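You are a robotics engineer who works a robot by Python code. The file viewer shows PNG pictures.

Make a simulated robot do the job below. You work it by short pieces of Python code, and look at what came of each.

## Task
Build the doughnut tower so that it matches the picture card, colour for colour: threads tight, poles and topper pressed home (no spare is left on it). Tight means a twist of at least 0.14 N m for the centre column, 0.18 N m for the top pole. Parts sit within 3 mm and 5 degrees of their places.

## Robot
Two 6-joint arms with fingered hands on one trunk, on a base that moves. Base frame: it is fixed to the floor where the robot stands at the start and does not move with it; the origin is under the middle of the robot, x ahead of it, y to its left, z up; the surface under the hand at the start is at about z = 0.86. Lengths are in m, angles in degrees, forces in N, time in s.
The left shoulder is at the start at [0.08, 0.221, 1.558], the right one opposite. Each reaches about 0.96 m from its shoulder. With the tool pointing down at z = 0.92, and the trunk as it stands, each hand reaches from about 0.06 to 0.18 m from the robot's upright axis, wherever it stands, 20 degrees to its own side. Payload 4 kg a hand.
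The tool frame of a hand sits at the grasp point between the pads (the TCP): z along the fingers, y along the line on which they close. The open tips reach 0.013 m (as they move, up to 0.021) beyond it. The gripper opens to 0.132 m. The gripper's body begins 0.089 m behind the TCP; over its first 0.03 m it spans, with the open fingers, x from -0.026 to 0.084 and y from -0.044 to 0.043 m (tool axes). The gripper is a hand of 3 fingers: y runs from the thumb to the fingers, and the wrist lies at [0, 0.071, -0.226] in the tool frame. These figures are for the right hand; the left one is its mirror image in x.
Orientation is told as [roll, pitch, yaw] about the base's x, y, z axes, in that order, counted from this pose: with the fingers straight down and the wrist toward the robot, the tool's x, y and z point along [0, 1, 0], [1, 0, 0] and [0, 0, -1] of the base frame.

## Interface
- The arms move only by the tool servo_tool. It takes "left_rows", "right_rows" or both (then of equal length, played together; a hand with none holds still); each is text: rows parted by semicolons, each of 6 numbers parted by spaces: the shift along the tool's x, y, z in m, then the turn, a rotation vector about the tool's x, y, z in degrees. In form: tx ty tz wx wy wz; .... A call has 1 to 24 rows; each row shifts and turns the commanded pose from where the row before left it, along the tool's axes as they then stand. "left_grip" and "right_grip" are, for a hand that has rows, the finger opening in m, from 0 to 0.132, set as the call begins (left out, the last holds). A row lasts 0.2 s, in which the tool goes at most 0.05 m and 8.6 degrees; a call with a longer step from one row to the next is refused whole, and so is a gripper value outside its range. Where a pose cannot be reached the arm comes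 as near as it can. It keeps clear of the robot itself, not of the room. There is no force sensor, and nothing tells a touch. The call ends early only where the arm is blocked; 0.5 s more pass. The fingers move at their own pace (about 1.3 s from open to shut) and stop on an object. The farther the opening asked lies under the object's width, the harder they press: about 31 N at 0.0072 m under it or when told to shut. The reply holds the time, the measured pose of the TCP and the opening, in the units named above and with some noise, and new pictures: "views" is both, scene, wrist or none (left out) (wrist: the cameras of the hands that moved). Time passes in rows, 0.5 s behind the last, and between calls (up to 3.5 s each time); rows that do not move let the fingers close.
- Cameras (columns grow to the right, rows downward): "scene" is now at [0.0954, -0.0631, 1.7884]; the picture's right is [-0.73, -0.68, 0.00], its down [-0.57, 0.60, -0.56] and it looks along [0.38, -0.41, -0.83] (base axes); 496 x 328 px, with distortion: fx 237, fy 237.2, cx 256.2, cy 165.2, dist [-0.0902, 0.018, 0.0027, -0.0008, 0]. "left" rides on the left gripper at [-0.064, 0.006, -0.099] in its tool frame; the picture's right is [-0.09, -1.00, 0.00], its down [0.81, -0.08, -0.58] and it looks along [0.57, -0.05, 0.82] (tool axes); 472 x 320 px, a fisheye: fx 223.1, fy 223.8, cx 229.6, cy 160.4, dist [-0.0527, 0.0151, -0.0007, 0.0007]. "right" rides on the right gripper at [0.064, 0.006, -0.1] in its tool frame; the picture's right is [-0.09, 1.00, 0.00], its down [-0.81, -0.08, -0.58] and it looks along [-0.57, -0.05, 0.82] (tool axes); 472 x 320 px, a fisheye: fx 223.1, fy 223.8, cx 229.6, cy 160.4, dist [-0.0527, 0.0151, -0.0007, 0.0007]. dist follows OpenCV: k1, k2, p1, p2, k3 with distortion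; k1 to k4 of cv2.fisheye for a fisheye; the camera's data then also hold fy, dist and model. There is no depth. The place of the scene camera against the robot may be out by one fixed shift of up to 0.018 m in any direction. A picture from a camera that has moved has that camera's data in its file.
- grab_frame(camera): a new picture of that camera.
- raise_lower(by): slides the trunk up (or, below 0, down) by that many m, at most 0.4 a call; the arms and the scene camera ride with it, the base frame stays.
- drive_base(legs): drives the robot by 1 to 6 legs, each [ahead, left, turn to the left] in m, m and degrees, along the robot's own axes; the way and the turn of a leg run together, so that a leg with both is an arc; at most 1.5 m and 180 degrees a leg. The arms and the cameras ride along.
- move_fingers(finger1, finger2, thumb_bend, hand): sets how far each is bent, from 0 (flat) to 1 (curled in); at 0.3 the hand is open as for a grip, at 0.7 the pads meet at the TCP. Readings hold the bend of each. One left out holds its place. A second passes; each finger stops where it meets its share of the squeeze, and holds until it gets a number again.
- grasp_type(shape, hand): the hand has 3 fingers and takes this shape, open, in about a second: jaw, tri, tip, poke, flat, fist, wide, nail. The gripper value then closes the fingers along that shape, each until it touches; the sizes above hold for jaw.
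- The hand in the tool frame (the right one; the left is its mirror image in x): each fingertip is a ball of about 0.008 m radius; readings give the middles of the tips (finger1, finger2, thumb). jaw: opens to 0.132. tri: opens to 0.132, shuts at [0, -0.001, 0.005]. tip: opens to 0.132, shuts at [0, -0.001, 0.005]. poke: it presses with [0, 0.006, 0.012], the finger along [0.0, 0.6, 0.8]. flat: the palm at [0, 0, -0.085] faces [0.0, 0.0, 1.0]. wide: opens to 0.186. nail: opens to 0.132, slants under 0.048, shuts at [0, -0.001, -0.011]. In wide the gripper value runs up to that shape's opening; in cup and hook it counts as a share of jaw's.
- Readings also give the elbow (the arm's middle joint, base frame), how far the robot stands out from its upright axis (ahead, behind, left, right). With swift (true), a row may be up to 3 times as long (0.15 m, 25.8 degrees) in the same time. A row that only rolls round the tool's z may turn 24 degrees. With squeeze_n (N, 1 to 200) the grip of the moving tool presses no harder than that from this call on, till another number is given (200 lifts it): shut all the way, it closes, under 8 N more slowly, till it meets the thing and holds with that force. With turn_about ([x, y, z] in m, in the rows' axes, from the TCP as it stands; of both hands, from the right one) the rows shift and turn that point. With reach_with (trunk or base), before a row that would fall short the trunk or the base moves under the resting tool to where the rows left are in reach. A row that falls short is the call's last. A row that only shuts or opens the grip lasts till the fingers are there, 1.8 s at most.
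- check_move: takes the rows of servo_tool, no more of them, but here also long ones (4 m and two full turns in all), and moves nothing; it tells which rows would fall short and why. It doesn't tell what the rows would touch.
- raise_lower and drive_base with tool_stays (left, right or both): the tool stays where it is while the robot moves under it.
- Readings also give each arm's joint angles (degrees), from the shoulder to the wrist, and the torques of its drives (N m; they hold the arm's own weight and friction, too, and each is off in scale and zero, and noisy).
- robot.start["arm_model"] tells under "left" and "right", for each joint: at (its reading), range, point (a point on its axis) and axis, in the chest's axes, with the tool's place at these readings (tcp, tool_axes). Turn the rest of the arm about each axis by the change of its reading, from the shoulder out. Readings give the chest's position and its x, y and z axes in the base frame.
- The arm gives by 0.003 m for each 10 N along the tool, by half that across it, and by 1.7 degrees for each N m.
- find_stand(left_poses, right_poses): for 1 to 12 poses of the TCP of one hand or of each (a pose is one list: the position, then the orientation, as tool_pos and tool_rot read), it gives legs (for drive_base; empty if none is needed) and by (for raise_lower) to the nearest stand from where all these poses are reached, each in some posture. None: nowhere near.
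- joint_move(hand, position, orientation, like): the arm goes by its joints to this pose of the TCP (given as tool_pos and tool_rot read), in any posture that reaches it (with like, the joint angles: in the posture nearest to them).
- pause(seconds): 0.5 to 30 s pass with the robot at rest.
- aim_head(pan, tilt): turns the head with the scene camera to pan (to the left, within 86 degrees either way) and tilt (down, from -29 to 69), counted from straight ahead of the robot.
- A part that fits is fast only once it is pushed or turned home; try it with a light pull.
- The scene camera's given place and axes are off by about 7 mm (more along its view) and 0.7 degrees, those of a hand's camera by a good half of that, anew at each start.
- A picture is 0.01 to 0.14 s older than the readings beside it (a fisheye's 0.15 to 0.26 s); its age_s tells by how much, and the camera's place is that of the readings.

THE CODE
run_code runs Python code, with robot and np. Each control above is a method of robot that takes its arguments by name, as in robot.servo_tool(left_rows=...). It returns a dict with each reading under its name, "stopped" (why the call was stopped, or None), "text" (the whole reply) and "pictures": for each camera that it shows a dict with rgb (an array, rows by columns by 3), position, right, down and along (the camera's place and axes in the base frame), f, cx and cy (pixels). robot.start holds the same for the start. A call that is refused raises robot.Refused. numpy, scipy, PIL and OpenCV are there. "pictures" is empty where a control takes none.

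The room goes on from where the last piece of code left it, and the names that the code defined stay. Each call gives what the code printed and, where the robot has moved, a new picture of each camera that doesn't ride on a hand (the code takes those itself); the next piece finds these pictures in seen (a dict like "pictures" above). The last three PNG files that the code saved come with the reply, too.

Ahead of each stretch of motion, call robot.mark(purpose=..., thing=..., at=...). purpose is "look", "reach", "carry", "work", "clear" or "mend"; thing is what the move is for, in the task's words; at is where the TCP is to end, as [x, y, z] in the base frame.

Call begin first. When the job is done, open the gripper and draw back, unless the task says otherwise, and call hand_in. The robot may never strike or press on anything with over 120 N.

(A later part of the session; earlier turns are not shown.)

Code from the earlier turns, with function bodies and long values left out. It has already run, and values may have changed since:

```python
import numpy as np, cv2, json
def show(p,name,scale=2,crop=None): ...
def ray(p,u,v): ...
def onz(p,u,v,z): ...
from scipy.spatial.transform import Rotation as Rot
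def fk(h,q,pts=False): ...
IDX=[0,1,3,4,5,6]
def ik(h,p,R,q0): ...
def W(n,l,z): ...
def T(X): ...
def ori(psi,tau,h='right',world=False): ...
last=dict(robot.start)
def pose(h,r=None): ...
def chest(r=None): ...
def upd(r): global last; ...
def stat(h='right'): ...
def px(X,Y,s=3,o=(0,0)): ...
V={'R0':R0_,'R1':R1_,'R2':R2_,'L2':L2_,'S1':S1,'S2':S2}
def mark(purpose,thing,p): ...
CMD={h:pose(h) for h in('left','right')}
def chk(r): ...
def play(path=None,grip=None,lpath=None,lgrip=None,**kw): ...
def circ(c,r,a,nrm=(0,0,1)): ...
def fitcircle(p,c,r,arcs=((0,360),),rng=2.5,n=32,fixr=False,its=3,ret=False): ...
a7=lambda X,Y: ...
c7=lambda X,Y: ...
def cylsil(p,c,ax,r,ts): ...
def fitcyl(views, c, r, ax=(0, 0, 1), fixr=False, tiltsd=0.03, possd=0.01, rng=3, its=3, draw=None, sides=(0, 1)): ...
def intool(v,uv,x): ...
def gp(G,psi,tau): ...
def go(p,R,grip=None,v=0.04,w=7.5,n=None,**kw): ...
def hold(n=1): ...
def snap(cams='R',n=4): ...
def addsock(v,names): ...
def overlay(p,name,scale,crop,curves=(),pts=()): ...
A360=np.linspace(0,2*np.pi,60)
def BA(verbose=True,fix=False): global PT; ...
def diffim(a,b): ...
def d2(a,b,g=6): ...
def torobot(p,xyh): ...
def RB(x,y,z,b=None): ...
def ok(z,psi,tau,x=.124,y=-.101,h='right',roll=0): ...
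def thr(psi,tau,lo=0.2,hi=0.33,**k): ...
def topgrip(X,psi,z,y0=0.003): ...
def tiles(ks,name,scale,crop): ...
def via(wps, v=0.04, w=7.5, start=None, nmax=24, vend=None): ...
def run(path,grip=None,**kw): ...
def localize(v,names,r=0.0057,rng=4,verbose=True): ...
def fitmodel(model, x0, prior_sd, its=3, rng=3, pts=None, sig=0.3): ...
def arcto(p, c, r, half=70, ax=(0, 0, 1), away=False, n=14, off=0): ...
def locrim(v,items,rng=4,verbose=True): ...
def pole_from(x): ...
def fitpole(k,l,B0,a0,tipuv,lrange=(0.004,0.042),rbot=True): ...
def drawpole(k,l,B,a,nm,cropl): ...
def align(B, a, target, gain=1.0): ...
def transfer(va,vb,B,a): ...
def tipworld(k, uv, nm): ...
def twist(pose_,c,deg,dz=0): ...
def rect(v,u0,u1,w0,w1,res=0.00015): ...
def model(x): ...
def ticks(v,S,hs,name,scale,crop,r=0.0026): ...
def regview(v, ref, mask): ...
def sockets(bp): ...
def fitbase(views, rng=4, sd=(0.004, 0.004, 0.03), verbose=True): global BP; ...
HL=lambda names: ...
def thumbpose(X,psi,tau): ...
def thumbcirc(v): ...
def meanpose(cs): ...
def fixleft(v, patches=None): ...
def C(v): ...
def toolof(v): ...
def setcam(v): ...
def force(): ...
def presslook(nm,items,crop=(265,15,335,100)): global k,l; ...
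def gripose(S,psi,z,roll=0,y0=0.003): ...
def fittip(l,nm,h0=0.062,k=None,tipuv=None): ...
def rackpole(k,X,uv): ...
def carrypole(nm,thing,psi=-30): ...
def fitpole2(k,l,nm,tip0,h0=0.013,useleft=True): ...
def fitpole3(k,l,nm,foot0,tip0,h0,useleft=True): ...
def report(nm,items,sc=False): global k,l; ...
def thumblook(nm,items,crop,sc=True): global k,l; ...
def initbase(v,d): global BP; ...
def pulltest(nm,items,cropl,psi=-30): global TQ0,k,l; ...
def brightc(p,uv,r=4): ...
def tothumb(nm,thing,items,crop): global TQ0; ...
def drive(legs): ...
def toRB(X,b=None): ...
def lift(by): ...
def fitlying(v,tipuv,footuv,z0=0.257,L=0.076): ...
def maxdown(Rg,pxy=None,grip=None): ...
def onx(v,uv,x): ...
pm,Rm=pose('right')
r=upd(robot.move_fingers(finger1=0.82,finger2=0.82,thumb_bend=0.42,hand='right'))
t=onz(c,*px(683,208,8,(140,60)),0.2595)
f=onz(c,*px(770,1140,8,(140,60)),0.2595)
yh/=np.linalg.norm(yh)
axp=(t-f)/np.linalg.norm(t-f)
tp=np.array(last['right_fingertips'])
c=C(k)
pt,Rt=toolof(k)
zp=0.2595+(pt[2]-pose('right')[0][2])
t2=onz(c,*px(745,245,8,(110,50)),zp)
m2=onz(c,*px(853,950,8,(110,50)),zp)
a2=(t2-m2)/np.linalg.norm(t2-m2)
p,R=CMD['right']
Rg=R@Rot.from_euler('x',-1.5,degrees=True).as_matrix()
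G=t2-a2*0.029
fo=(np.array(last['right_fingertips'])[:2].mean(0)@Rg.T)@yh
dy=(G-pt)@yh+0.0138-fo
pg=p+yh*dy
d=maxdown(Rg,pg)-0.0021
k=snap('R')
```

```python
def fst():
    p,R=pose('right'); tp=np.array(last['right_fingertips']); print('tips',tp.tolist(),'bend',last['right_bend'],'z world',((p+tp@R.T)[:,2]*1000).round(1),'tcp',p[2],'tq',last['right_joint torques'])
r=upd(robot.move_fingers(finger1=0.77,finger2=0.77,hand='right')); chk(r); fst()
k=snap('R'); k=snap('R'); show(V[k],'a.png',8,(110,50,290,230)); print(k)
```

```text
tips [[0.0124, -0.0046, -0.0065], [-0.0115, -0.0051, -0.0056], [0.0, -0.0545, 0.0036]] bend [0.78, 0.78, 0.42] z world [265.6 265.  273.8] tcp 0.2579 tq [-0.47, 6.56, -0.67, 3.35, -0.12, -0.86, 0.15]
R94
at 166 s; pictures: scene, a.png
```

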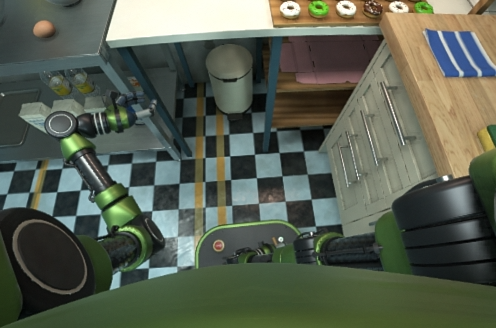

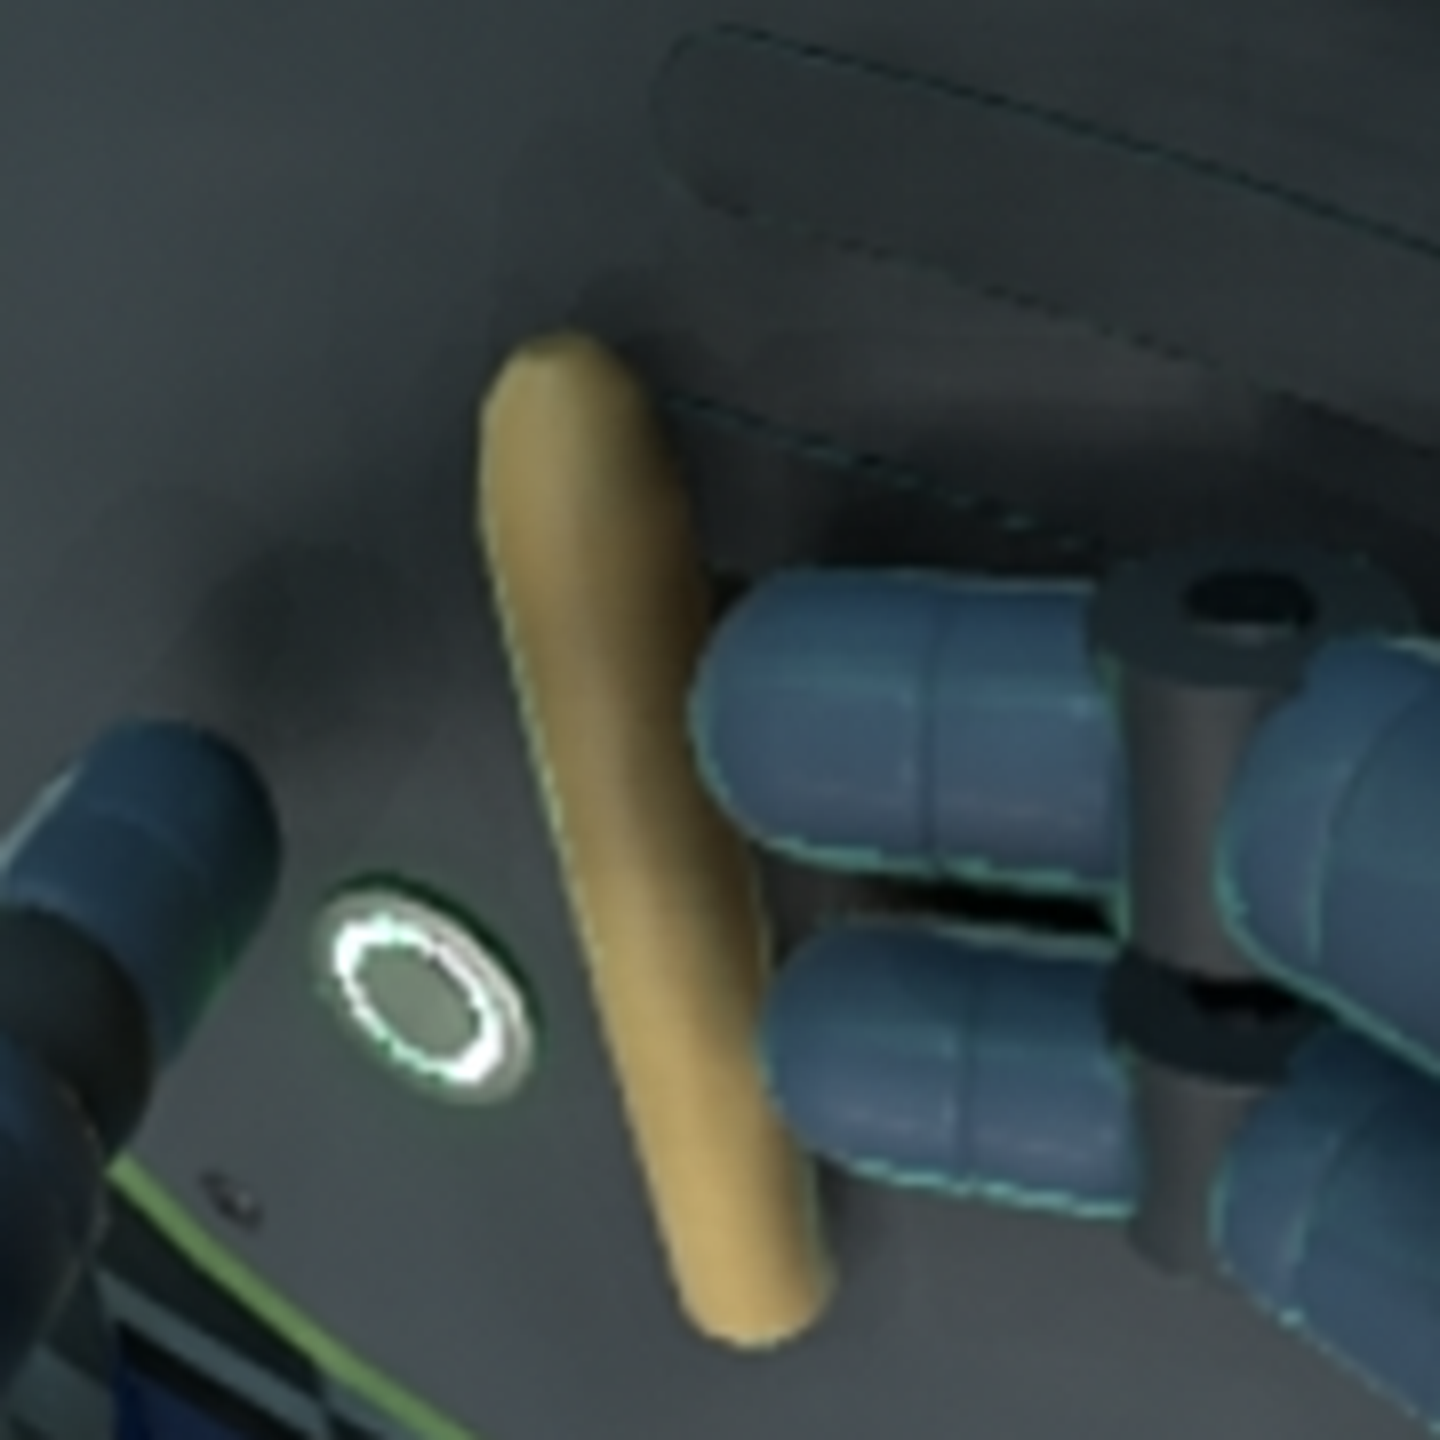

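```python
r=upd(robot.move_fingers(finger1=0.762,finger2=0.762,hand='right')); chk(r); fst()
k=snap('R'); k=snap('R'); show(V[k],'a.png',8,(110,50,290,230)); print(k)
```

```text
tips [[0.0122, -0.0033, -0.0039], [-0.0116, -0.0042, -0.0027], [0.0, -0.0545, 0.0036]] bend [0.77, 0.77, 0.42] z world [263.  262.2 274.2] tcp 0.2582 tq [-0.2, 6.4, -0.69, 3.25, 0.01, -0.46, 0.1]
R96
at 167 s; pictures: scene, a.png
```

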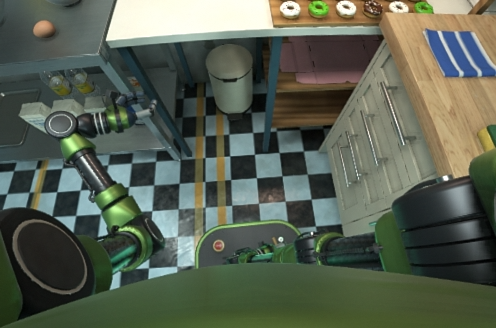

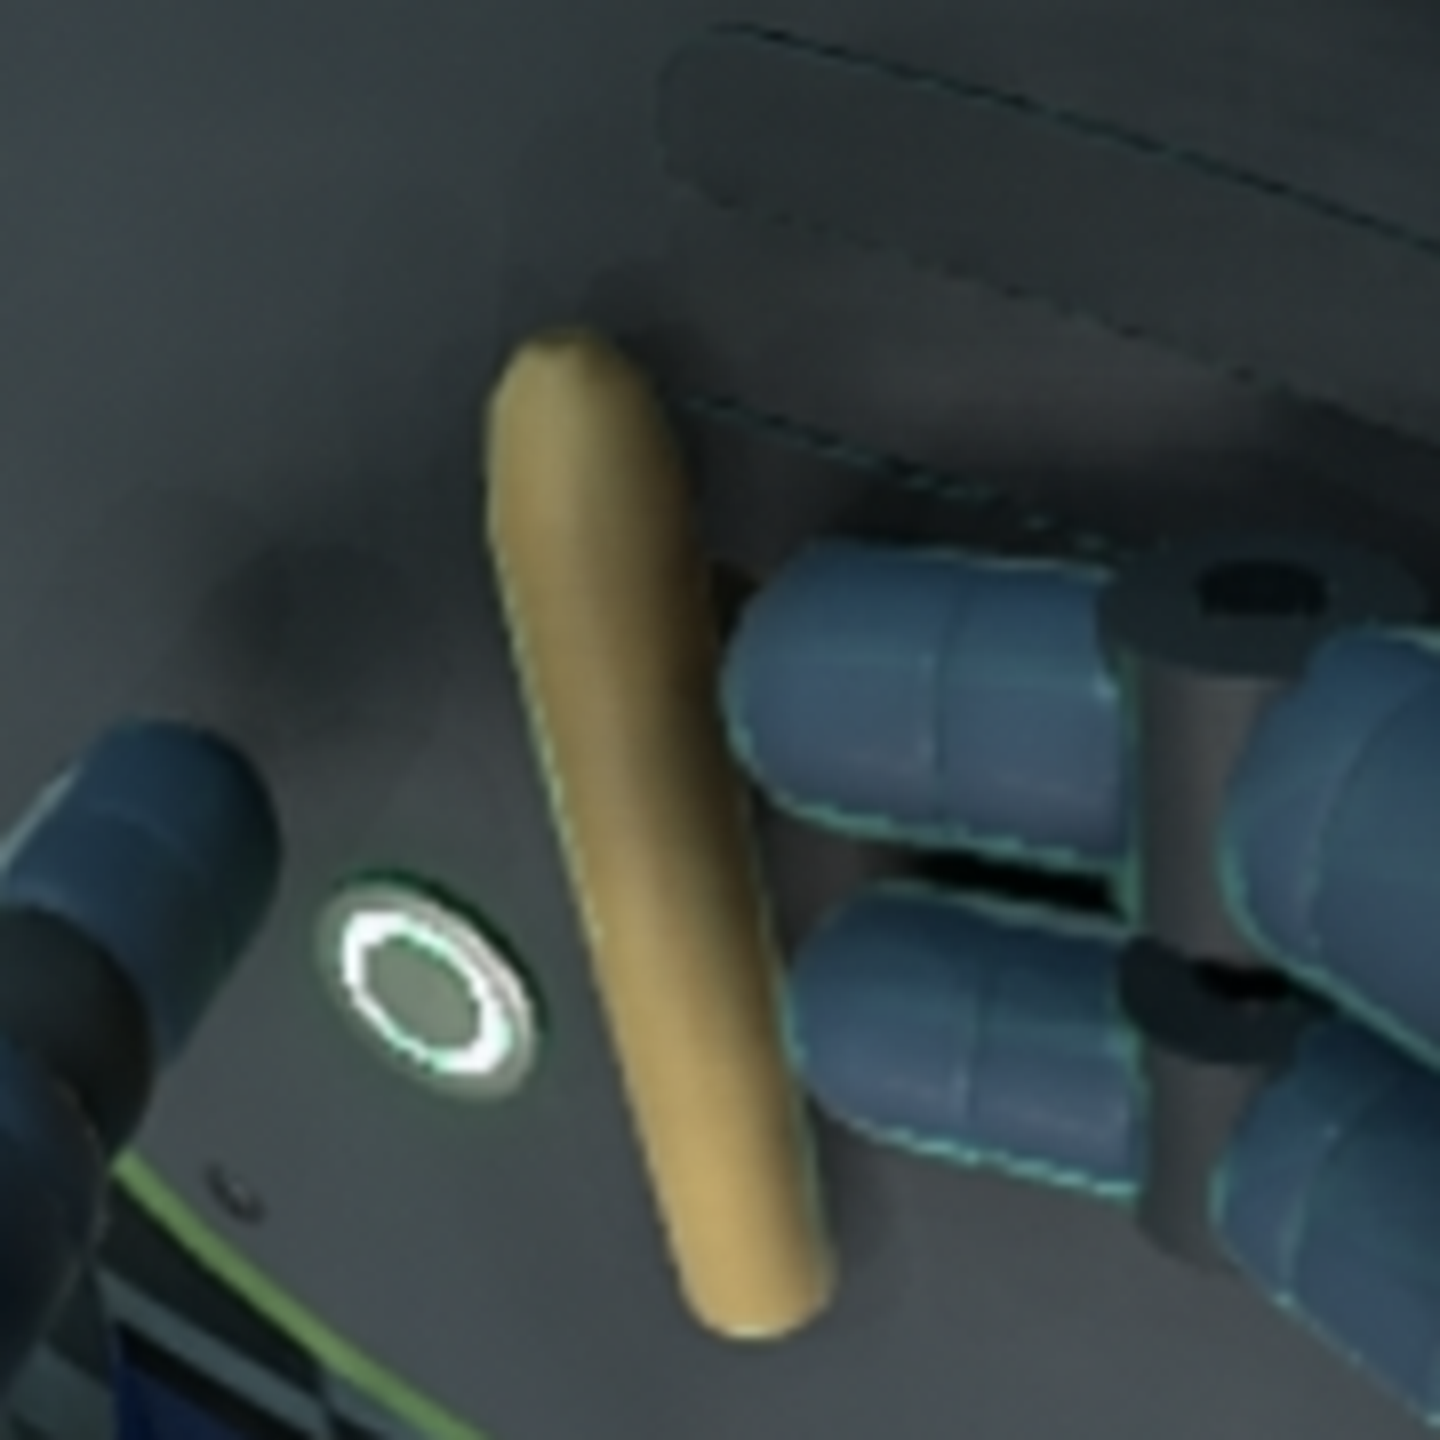

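```python
r=upd(robot.move_fingers(thumb_bend=0.63,hand='right')); chk(r); fst()
for i in range(3):
    b0=last['right_bend'][2]; r=upd(robot.pause(seconds=0.6)); fst()
    if abs(last['right_bend'][2]-b0)<0.011 and b0>0.5: break
k=snap('R'); show(V[k],'a.png',8,(110,50,290,230)); print(k)
```

```text
tips [[0.0125, -0.0037, -0.0027], [-0.0116, -0.0042, -0.0027], [0.0002, -0.0322, 0.0057]] bend [0.77, 0.77, 0.57] z world [262.  262.2 264.3] tcp 0.2582 tq [-0.4, 6.24, -0.62, 3.34, 0.02, -0.42, 0.13]
tips [[0.0125, -0.0037, -0.0027], [-0.0116, -0.0042, -0.0027], [-0.0002, -0.0281, 0.0046]] bend [0.77, 0.77, 0.6] z world [262.4 262.6 264.3] tcp 0.2586 tq [-0.53, 6.44, -0.5, 3.65, 0.16, -0.11, 0.11]
tips [[0.0125, -0.0037, -0.0027], [-0.0116, -0.0042, -0.0027], [-0.0002, -0.0281, 0.0046]] bend [0.77, 0.77, 0.6] z world [262.4 262.6 264.3] tcp 0.2586 tq [-0.45, 6.55, -0.5, 3.48, 0.19, -0.03, 0.14]
R97
at 170 s; pictures: scene, a.png
```

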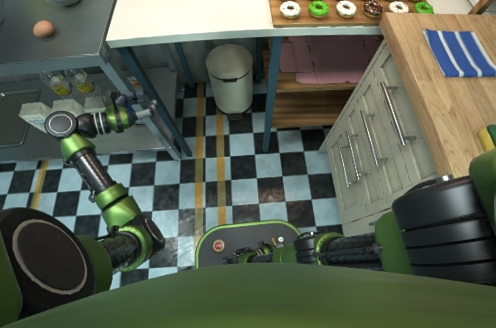

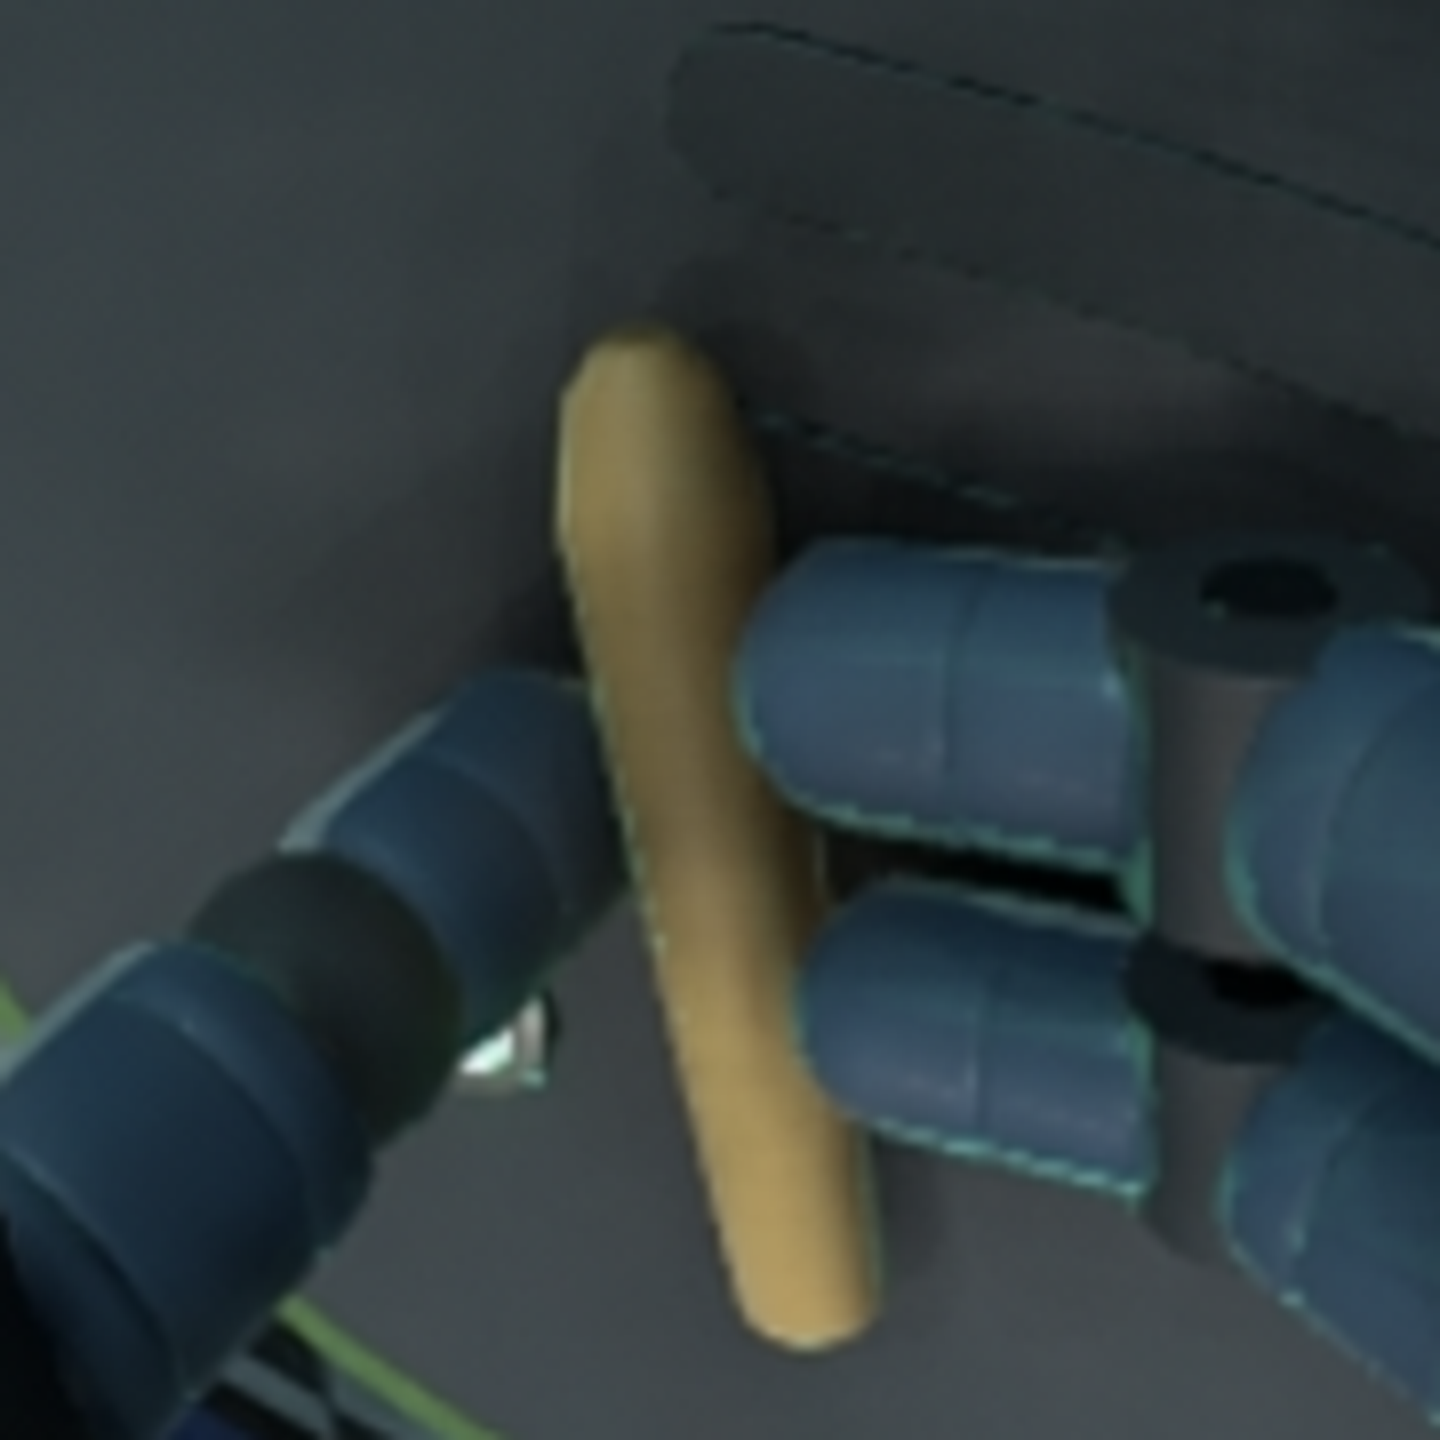

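```python
p,R=CMD['right']
play([(p+[0,0,z],R) for z in(0.003,0.008,0.014)]); stat(); fst()
k=snap('R'); show(V[k],'a.png',8,(110,50,290,230)); print(k)
```

```text
right T [-0.0332 -0.2362  0.2737] psi,tau,roll [-161.8   -0.   -20.8] err mm [-1.  -0.3  1.6] deg [-0.04 -0.23  0.3 ] gap 0.0135 q [-92.6, 0.0, 0.0, 47.4, -14.0, -106.7, -11.6] chest z 1.0941 t 171.3
tips [[0.0122, -0.001, -0.0015], [-0.0125, -0.0023, -0.0022], [0.0005, -0.0262, 0.0064]] bend [0.75, 0.76, 0.61] z world [275.5 276.6 277. ] tcp 0.2737 tq [0.04, 5.49, -0.62, 3.8, -0.25, -0.97, 0.07]
R98
at 171 s; pictures: scene, a.png
```

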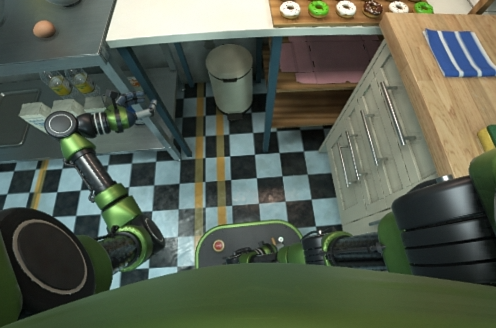

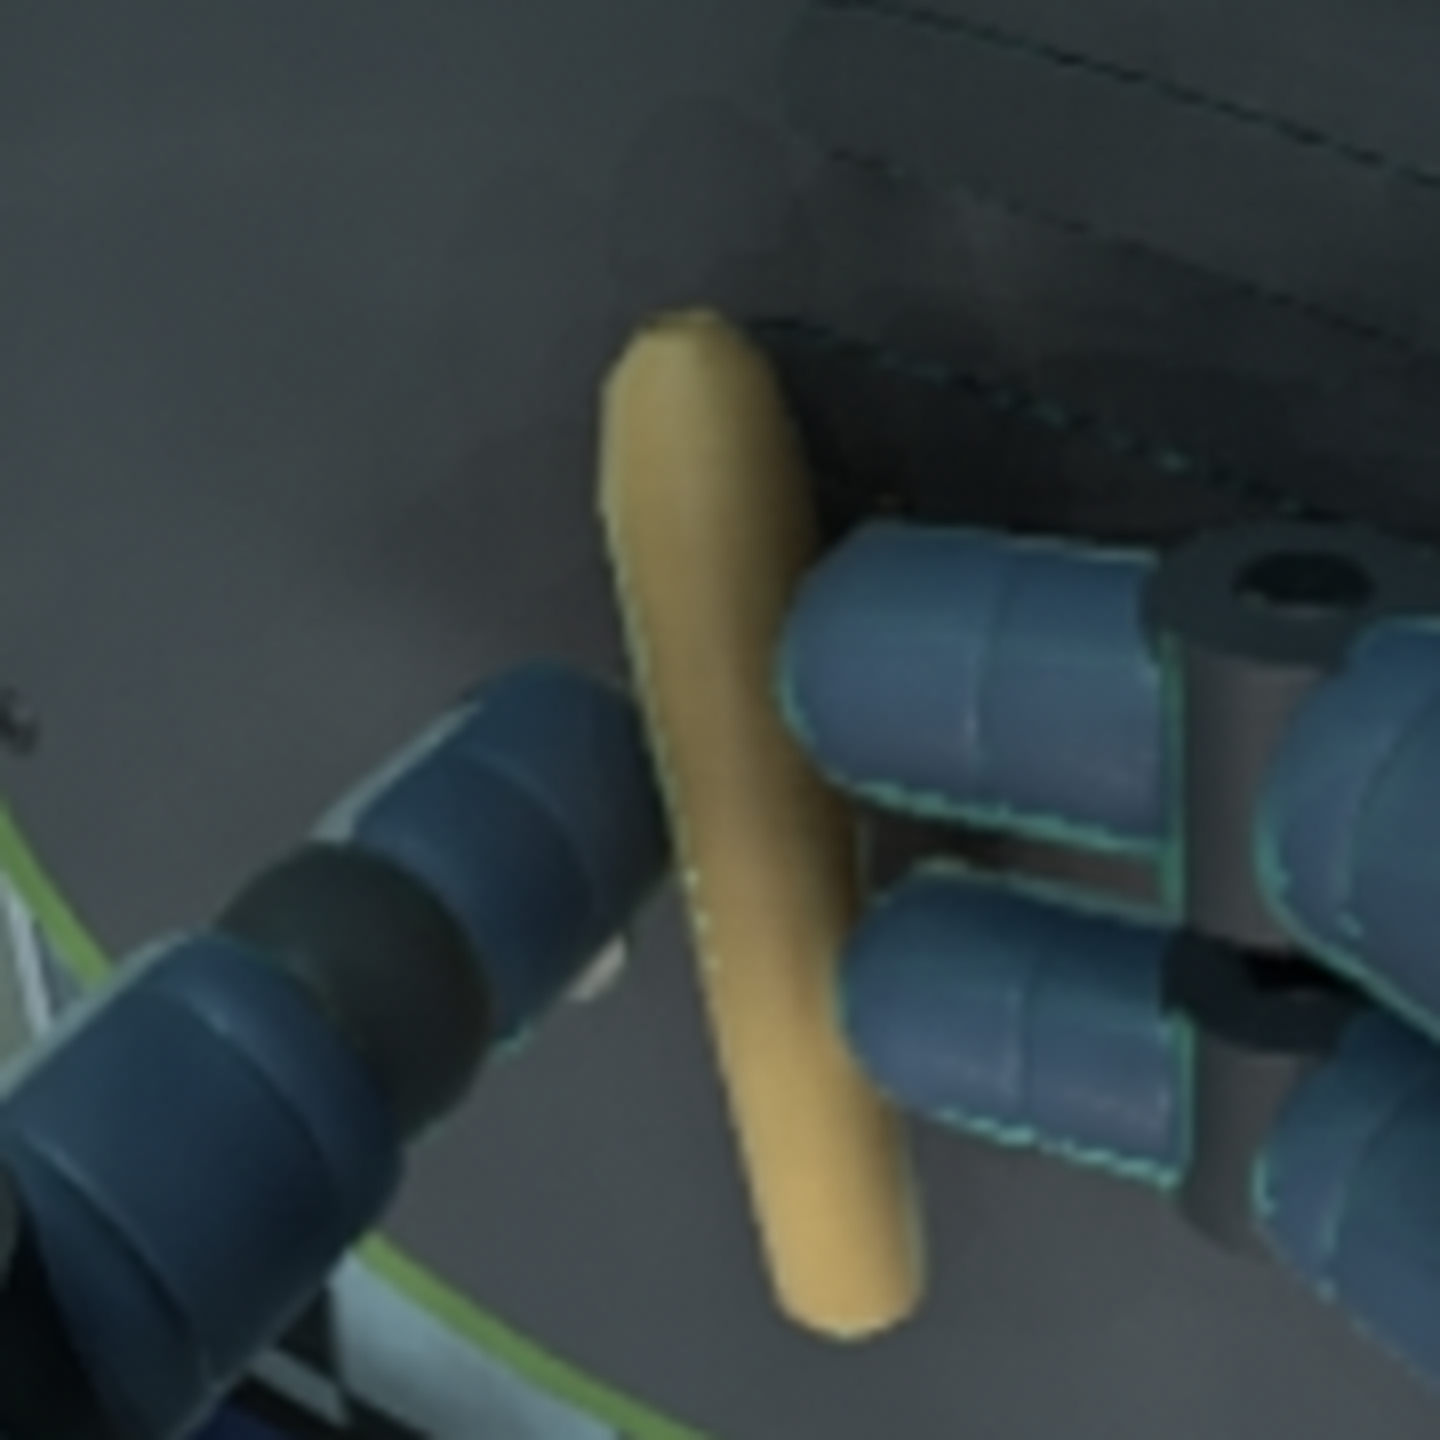

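```python
r=upd(robot.pause(seconds=2)); fst()
k2=snap('R'); tiles([k,k2],'a.png',6,(160,70,260,230))
def polein(v,tipuv,footuv):
    c=C(v); pt,Rt=toolof(v)
    def onzt(uv,z):
        o=(c['position']-pt)@Rt; d=ray(c,*uv)@Rt; return o+d*(z-o[2])/d[2]
    t=onzt(tipuv,0.004); f=onzt(footuv,0.004)
    def geo(x):
        a=np.array([1,x[3],x[4]]); a/=np.linalg.norm(a); return pt+Rt@x[:3],Rt@a
    def model(x):
        B,a=geo(x); s1=cylsil(c,B,a,0.0059+x[5],np.r_[np.linspace(0.003,0.016,5),np.linspace(0.06,0.064,2)]); s2=cylsil(c,B,a,0.0059+x[5],np.linspace(0.003,0.03,8))
        return [(c,X) for X in s1]+[(c,arcto(c,B,0.0057,60,a))]
    pts=lambda x:[(c,geo(x)[0]+0.076*geo(x)[1],np.array(tipuv),0.3)]
    x,res,E=fitmodel(model,np.r_[f,(t-f)[1]/(t-f)[0],0,-0.0002],[.01,.01,.01,.1,.03,.0002],pts=pts,rng=2)
    print(v,'foot in tool',(x[:3]*1000).round(1),'slopes',x[3:5].round(3),res); return x
polein(k,px(678,320,8,(110,50)),px(850,1285,8,(110,50))); polein(k2,px(678,320,8,(110,50)),px(850,1285,8,(110,50)))
```

```text
tips [[0.0122, -0.001, -0.0015], [-0.0125, -0.0023, -0.0022], [0.0005, -0.0262, 0.0064]] bend [0.75, 0.76, 0.61] z world [275.5 276.6 277. ] tcp 0.2737 tq [-0.33, 5.9, -0.52, 3.67, -0.12, -0.86, 0.17]
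R98 foot in tool [-45.6 -12.7   5. ] slopes [-0.004 -0.011] [0.18, 0.09, 0.16]
R99 foot in tool [-45.9 -13.2   5.4] slopes [ 0.002 -0.005] [0.14, 0.06, 0.09]
at 173 s; pictures: scene, a.png
```

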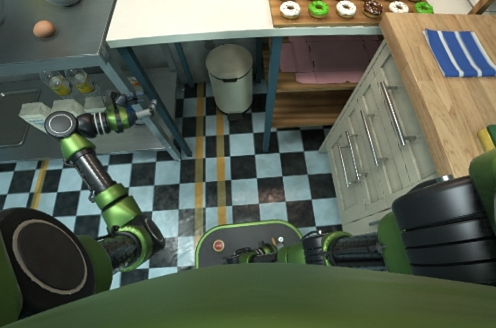

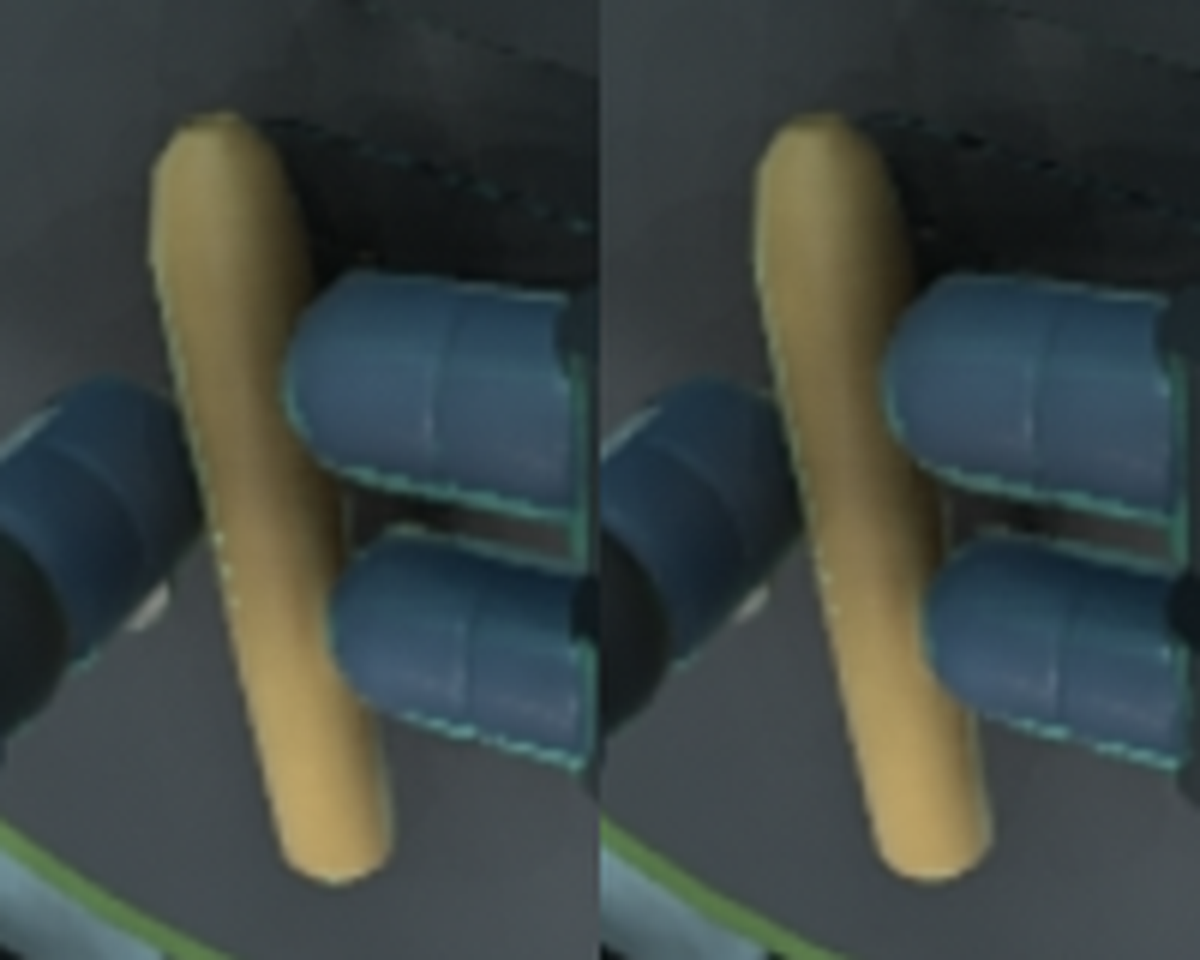

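```python
print(regview(k2,k,(205,195,228,222)),regview(k2,k,(180,85,212,115)))
print(list(V.keys()))
ks=[kk for kk in V if kk.startswith('L')][:12]
ims=[np.asarray(V[kk]['rgb']) for kk in ks]
while len(ims)%4: ims.append(ims[-1]*0)
show(np.concatenate([np.concatenate(ims[i:i+4],1) for i in range(0,len(ims),4)],0),'a.png',1); print(ks)
```

```text
[-0.57 -0.15] [0.55 0.01]
['R0', 'R1', 'R2', 'L2', 'S1', 'S2', 'S3', 'R3', 'L3', 'S5', 'R5', 'L5', 'R6', 'L6', 'S7', 'R7', 'L7', 'R8', 'L8', 'R9', 'R10', 'L10', 'R11', 'L11', 'S11', 'S12', 'R13', 'L13', 'R14', 'R15', 'R16', 'R17', 'R18', 'L18', 'R19', 'L19', 'R20', 'L20', 'R21', 'L21', 'R22', 'L22', 'R23', 'L23', 'R24', 'L24', 'R25', 'L25', 'R26', 'L26', 'R27', 'L27', 'R28', 'L28', 'R29', 'L29', '_', 'R30', 'L30', 'R31', 'L31', 'R32', 'L32', 'R33', 'L33', 'R34', 'L34', 'R35', 'R36', 'R37', 'R38', 'L38', 'R39', 'L39', 'R40', 'L40', 'R41', 'L41', 'R42', 'L42', 'R43', 'L43', 'R44', 'L44', 'R45', 'L45', 'R46', 'L46', 'R47', 'L47', 'R48', 'R49', 'L49', 'R50', 'L50', 'R51', 'R52', 'R53', 'L53', 'R54', 'L54', 'R55', 'L55', 'L56', 'R57', 'L57', 'R58', 'L58', 'R59', 'R60', 'L60', 'R61', 'L61', 'S62', 'R63', 'S64', 'R65', 'R66', 'R67', 'R68', 'R69', 'R70', 'R71', 'R72', 'R73', 'R74', 'R75', 'R76', 'R77', 'R78', 'R79', 'R80', 'R81', 'R82', 'R83', 'R84', 'R85', 'R86', 'R87', 'R88', 'R89', 'R90', 'R91', 'R92', 'R93', 'R94', 'R95', 'R96', 'R97', 'R98', 'R99']
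['L2', 'L3', 'L5', 'L6', 'L7', 'L8', 'L10', 'L11', 'L13', 'L18', 'L19', 'L20']
at 173 s; pictures: a.png
```

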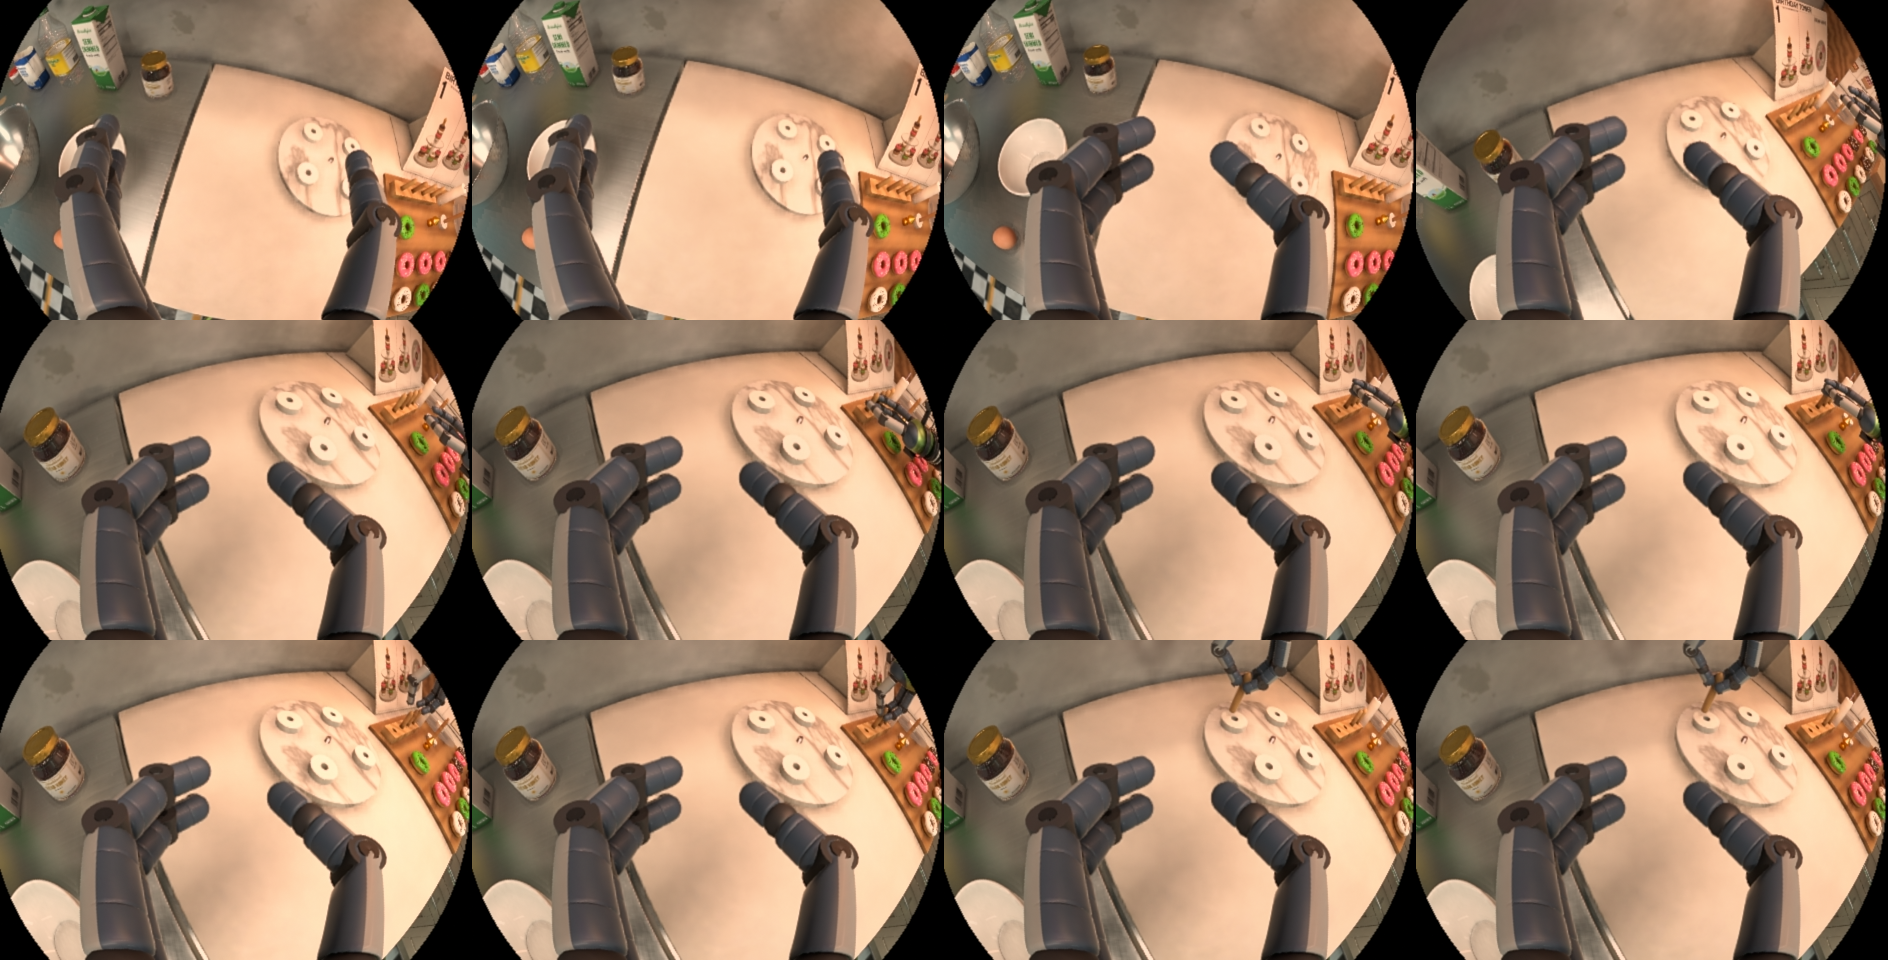

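```python
s=snap('S'); c=C(s); cp,cR=chest()
def wrist(h,q=None):
    q=np.array(last[h+'_joint angles']) if q is None else q
    p,R,J=fk(h,q,True); a=np.cross(J[5]-J[3],J[6]-J[5] if np.linalg.norm(J[6]-J[5])>1e-3 else p-J[5]); a/=np.linalg.norm(a)
    return cR@J[5]+cp,cR@a,[cR@j+cp for j in J]
for h,nm,crop in(('left','a.png',(25,80,165,180)),('right','b.png',(250,200,390,280))):
    w,a,J=wrist(h); print(h,T(w),T(a),np.round(J[6]-J[5],3))
    overlay(c,nm,9,crop,[circ(w+a*0.04,0.035,A360,a),circ(w-a*0.04,0.035,A360,a),w[None]])
tiles(['S1','S5','S7','S11'],'c.png',1,(0,0,496,328))
```

```text
left [0.2847 0.303  0.8132] [ 0.0555  0.364  -0.9297] [ 0.003 -0.066 -0.023]
right [-0.0801 -0.0957  0.4603] [-0.9615 -0.2255 -0.1573] [ 0.004 -0.061 -0.034]
at 173 s; pictures: a.png, b.png, c.png
```

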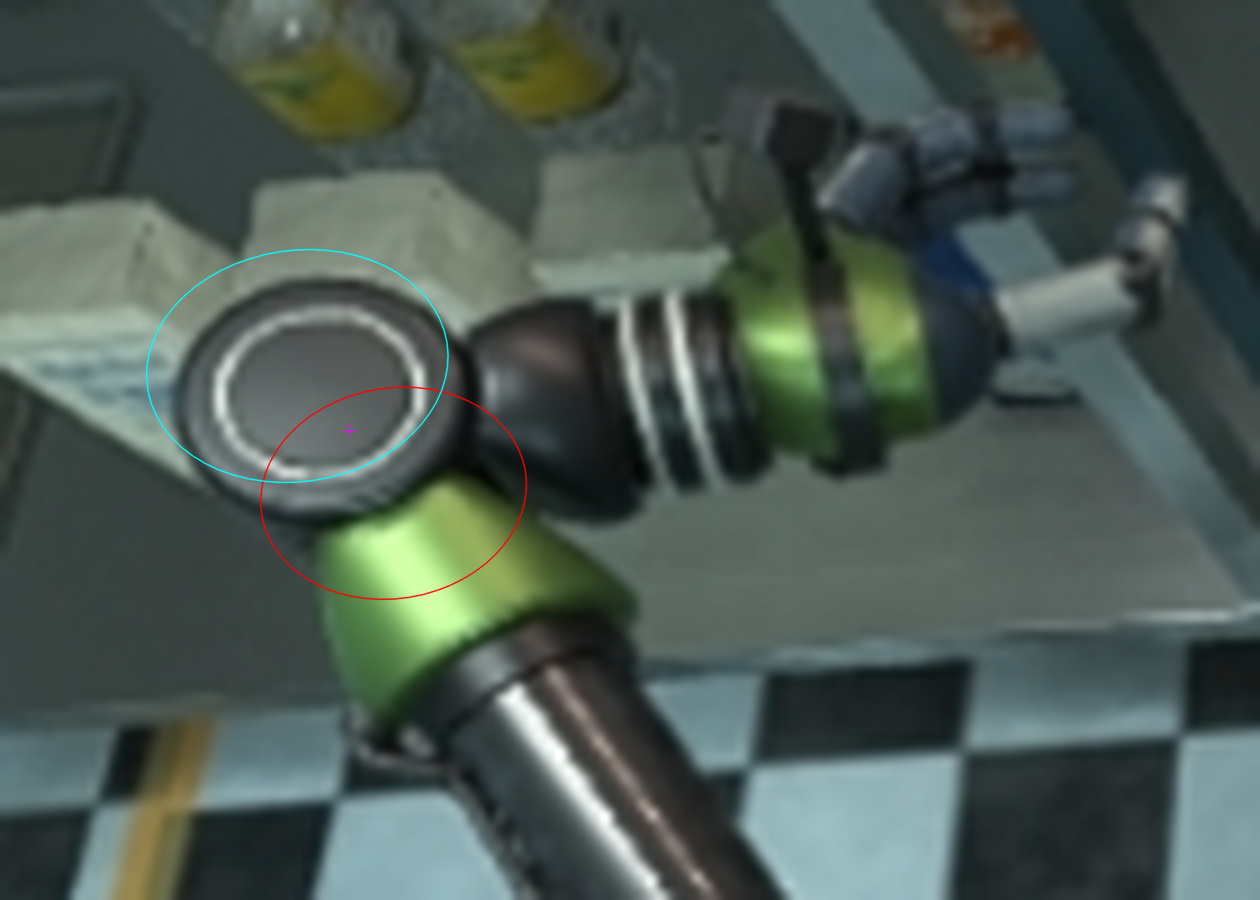

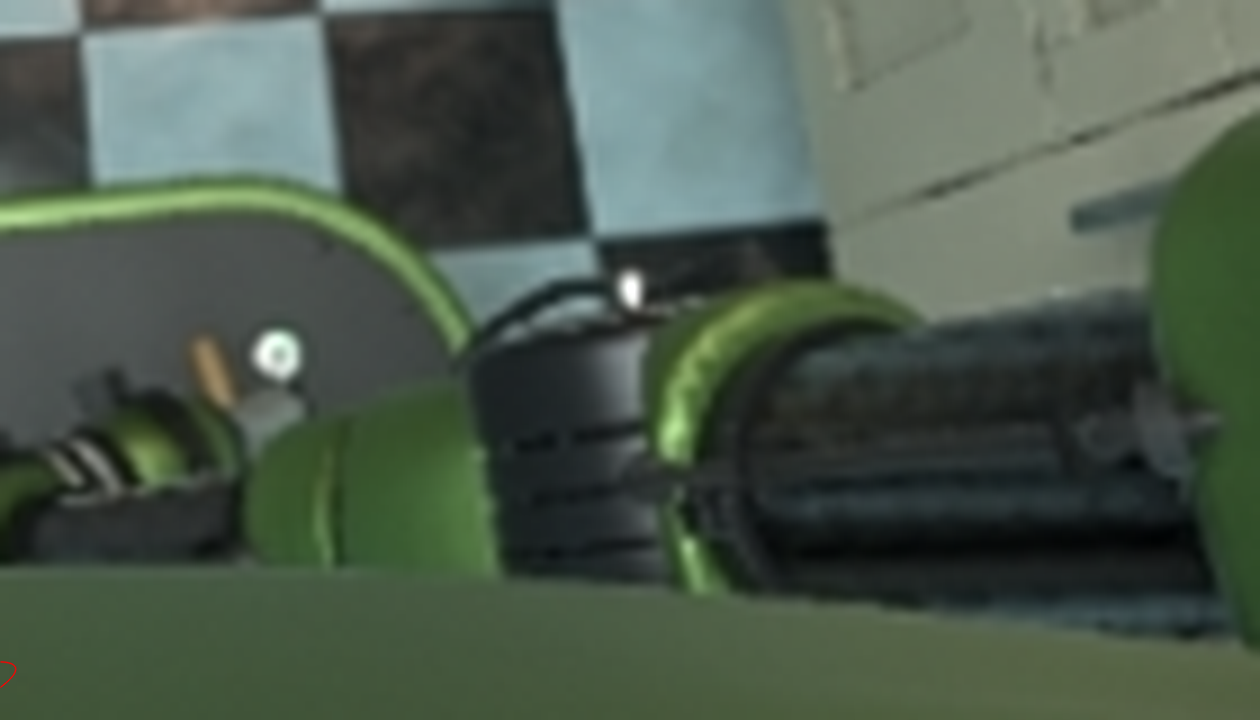

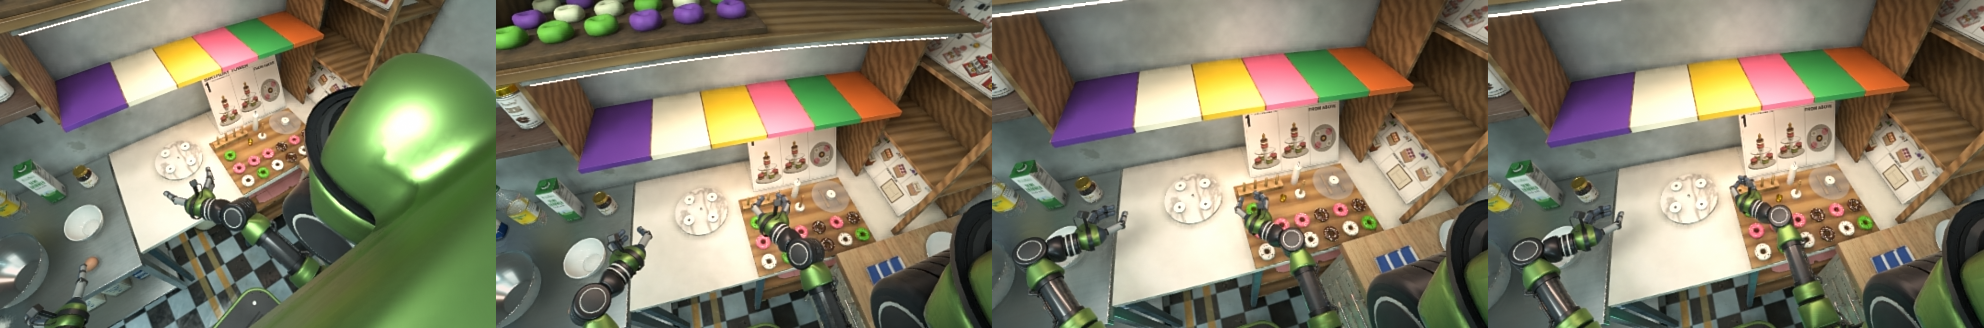

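```python
mark('mend','the fallen pole',W(0.786,-0.150,0.94))
lift(1.389-last['chest position'][2]); stat(); stat('left'); fst()
k3=snap('R'); print(regview(k3,k2,(205,195,228,222)),regview(k3,k2,(180,85,212,115)))
show(V[k3],'a.png',3)
cp,cR=chest()
for psi in(-20,-15,-10,0,10):
    for z in (1.0,0.925):
        q,e=ik('right',cR.T@(W(0.44,-0.16,z)-cp),cR.T@ori(psi,90),np.array([10,0,0,80,45,-70,80.])); _,_,J=fk('right',q,True)
        print(psi,z,q[IDX].round(0),round(e,1),'elbow',T(cR@J[3]+cp).round(3),'wrist',T(cR@J[5]+cp).round(3))
```

```text
right T [-0.0322 -0.2355  0.5658] psi,tau,roll [-161.8   -0.   -20.8] err mm [ 0.1  0.5 -1.2] deg [-0.04 -0.23  0.3 ] gap 0.0135 q [-92.6, -0.7, 0.0, 49.2, -14.0, -107.8, -11.8] chest z 1.3851 t 177.6
left T [0.4298 0.1417 1.0059] psi,tau,roll [-29.8  64.2   0. ] err mm [ 0.9  1.2 -1. ] deg [-0.09  0.05 -0.  ] gap 0.0302 q [31.7, 7.4, 0.0, 103.7, 76.0, -110.2, 33.2] chest z 1.3851 t 177.6
tips [[0.0122, -0.001, -0.0015], [-0.0125, -0.0023, -0.0022], [0.0005, -0.0262, 0.0064]] bend [0.75, 0.76, 0.61] z world [567.6 568.7 569.1] tcp 0.5658 tq [-0.43, 5.3, -0.82, 4.29, -0.15, -0.94, 0.12]
[ 0.91 -0.27] [-0.74 -0.22]
-20 1.0 [-37.  -6. 101. -75. -18. 164.] 0.0 elbow [-0.069 -0.359  1.009] wrist [ 0.204 -0.149  1.   ]
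-20 0.925 [-37.  -4.  86.  67.  19.  24.] 0.0 elbow [-0.06  -0.353  1.009] wrist [ 0.204 -0.149  0.925]
-15 1.0 [-34.  -8. 102. -64. -11. 154.] 0.0 elbow [-0.079 -0.366  1.009] wrist [ 0.204 -0.17   1.   ]
-15 0.925 [-35.  -6.  88.  52.  12.  39.] 0.0 elbow [-0.07  -0.361  1.009] wrist [ 0.204 -0.17   0.925]
-10 1.0 [-31.  -9. 104. -19.  -5. 109.] 0.0 elbow [-0.087 -0.371  1.009] wrist [ 0.206 -0.19   1.   ]
-10 0.925 [-31.  -8.  90.  12.   8.  78.] 0.0 elbow [-0.079 -0.366  1.009] wrist [ 0.206 -0.191  0.925]
0 1.0 [-24. -11. 105.  74. -16.  17.] 0.0 elbow [-0.099 -0.373  1.01 ] wrist [ 0.214 -0.231  1.   ]
0 0.925 [-24.  -9.  91. 116. -17. -27.] 0.0 elbow [-0.089 -0.369  1.009] wrist [ 0.214 -0.231  0.925]
10 1.0 [-17. -11. 105.  83. -33.   8.] 0.0 elbow [-0.099 -0.369  1.01 ] wrist [ 0.23  -0.269  1.   ]
10 0.925 [-17.  -9.  91. 102. -34. -14.] 0.0 elbow [-0.089 -0.366  1.009] wrist [ 0.23  -0.269  0.925]
at 178 s; pictures: scene, a.png
```

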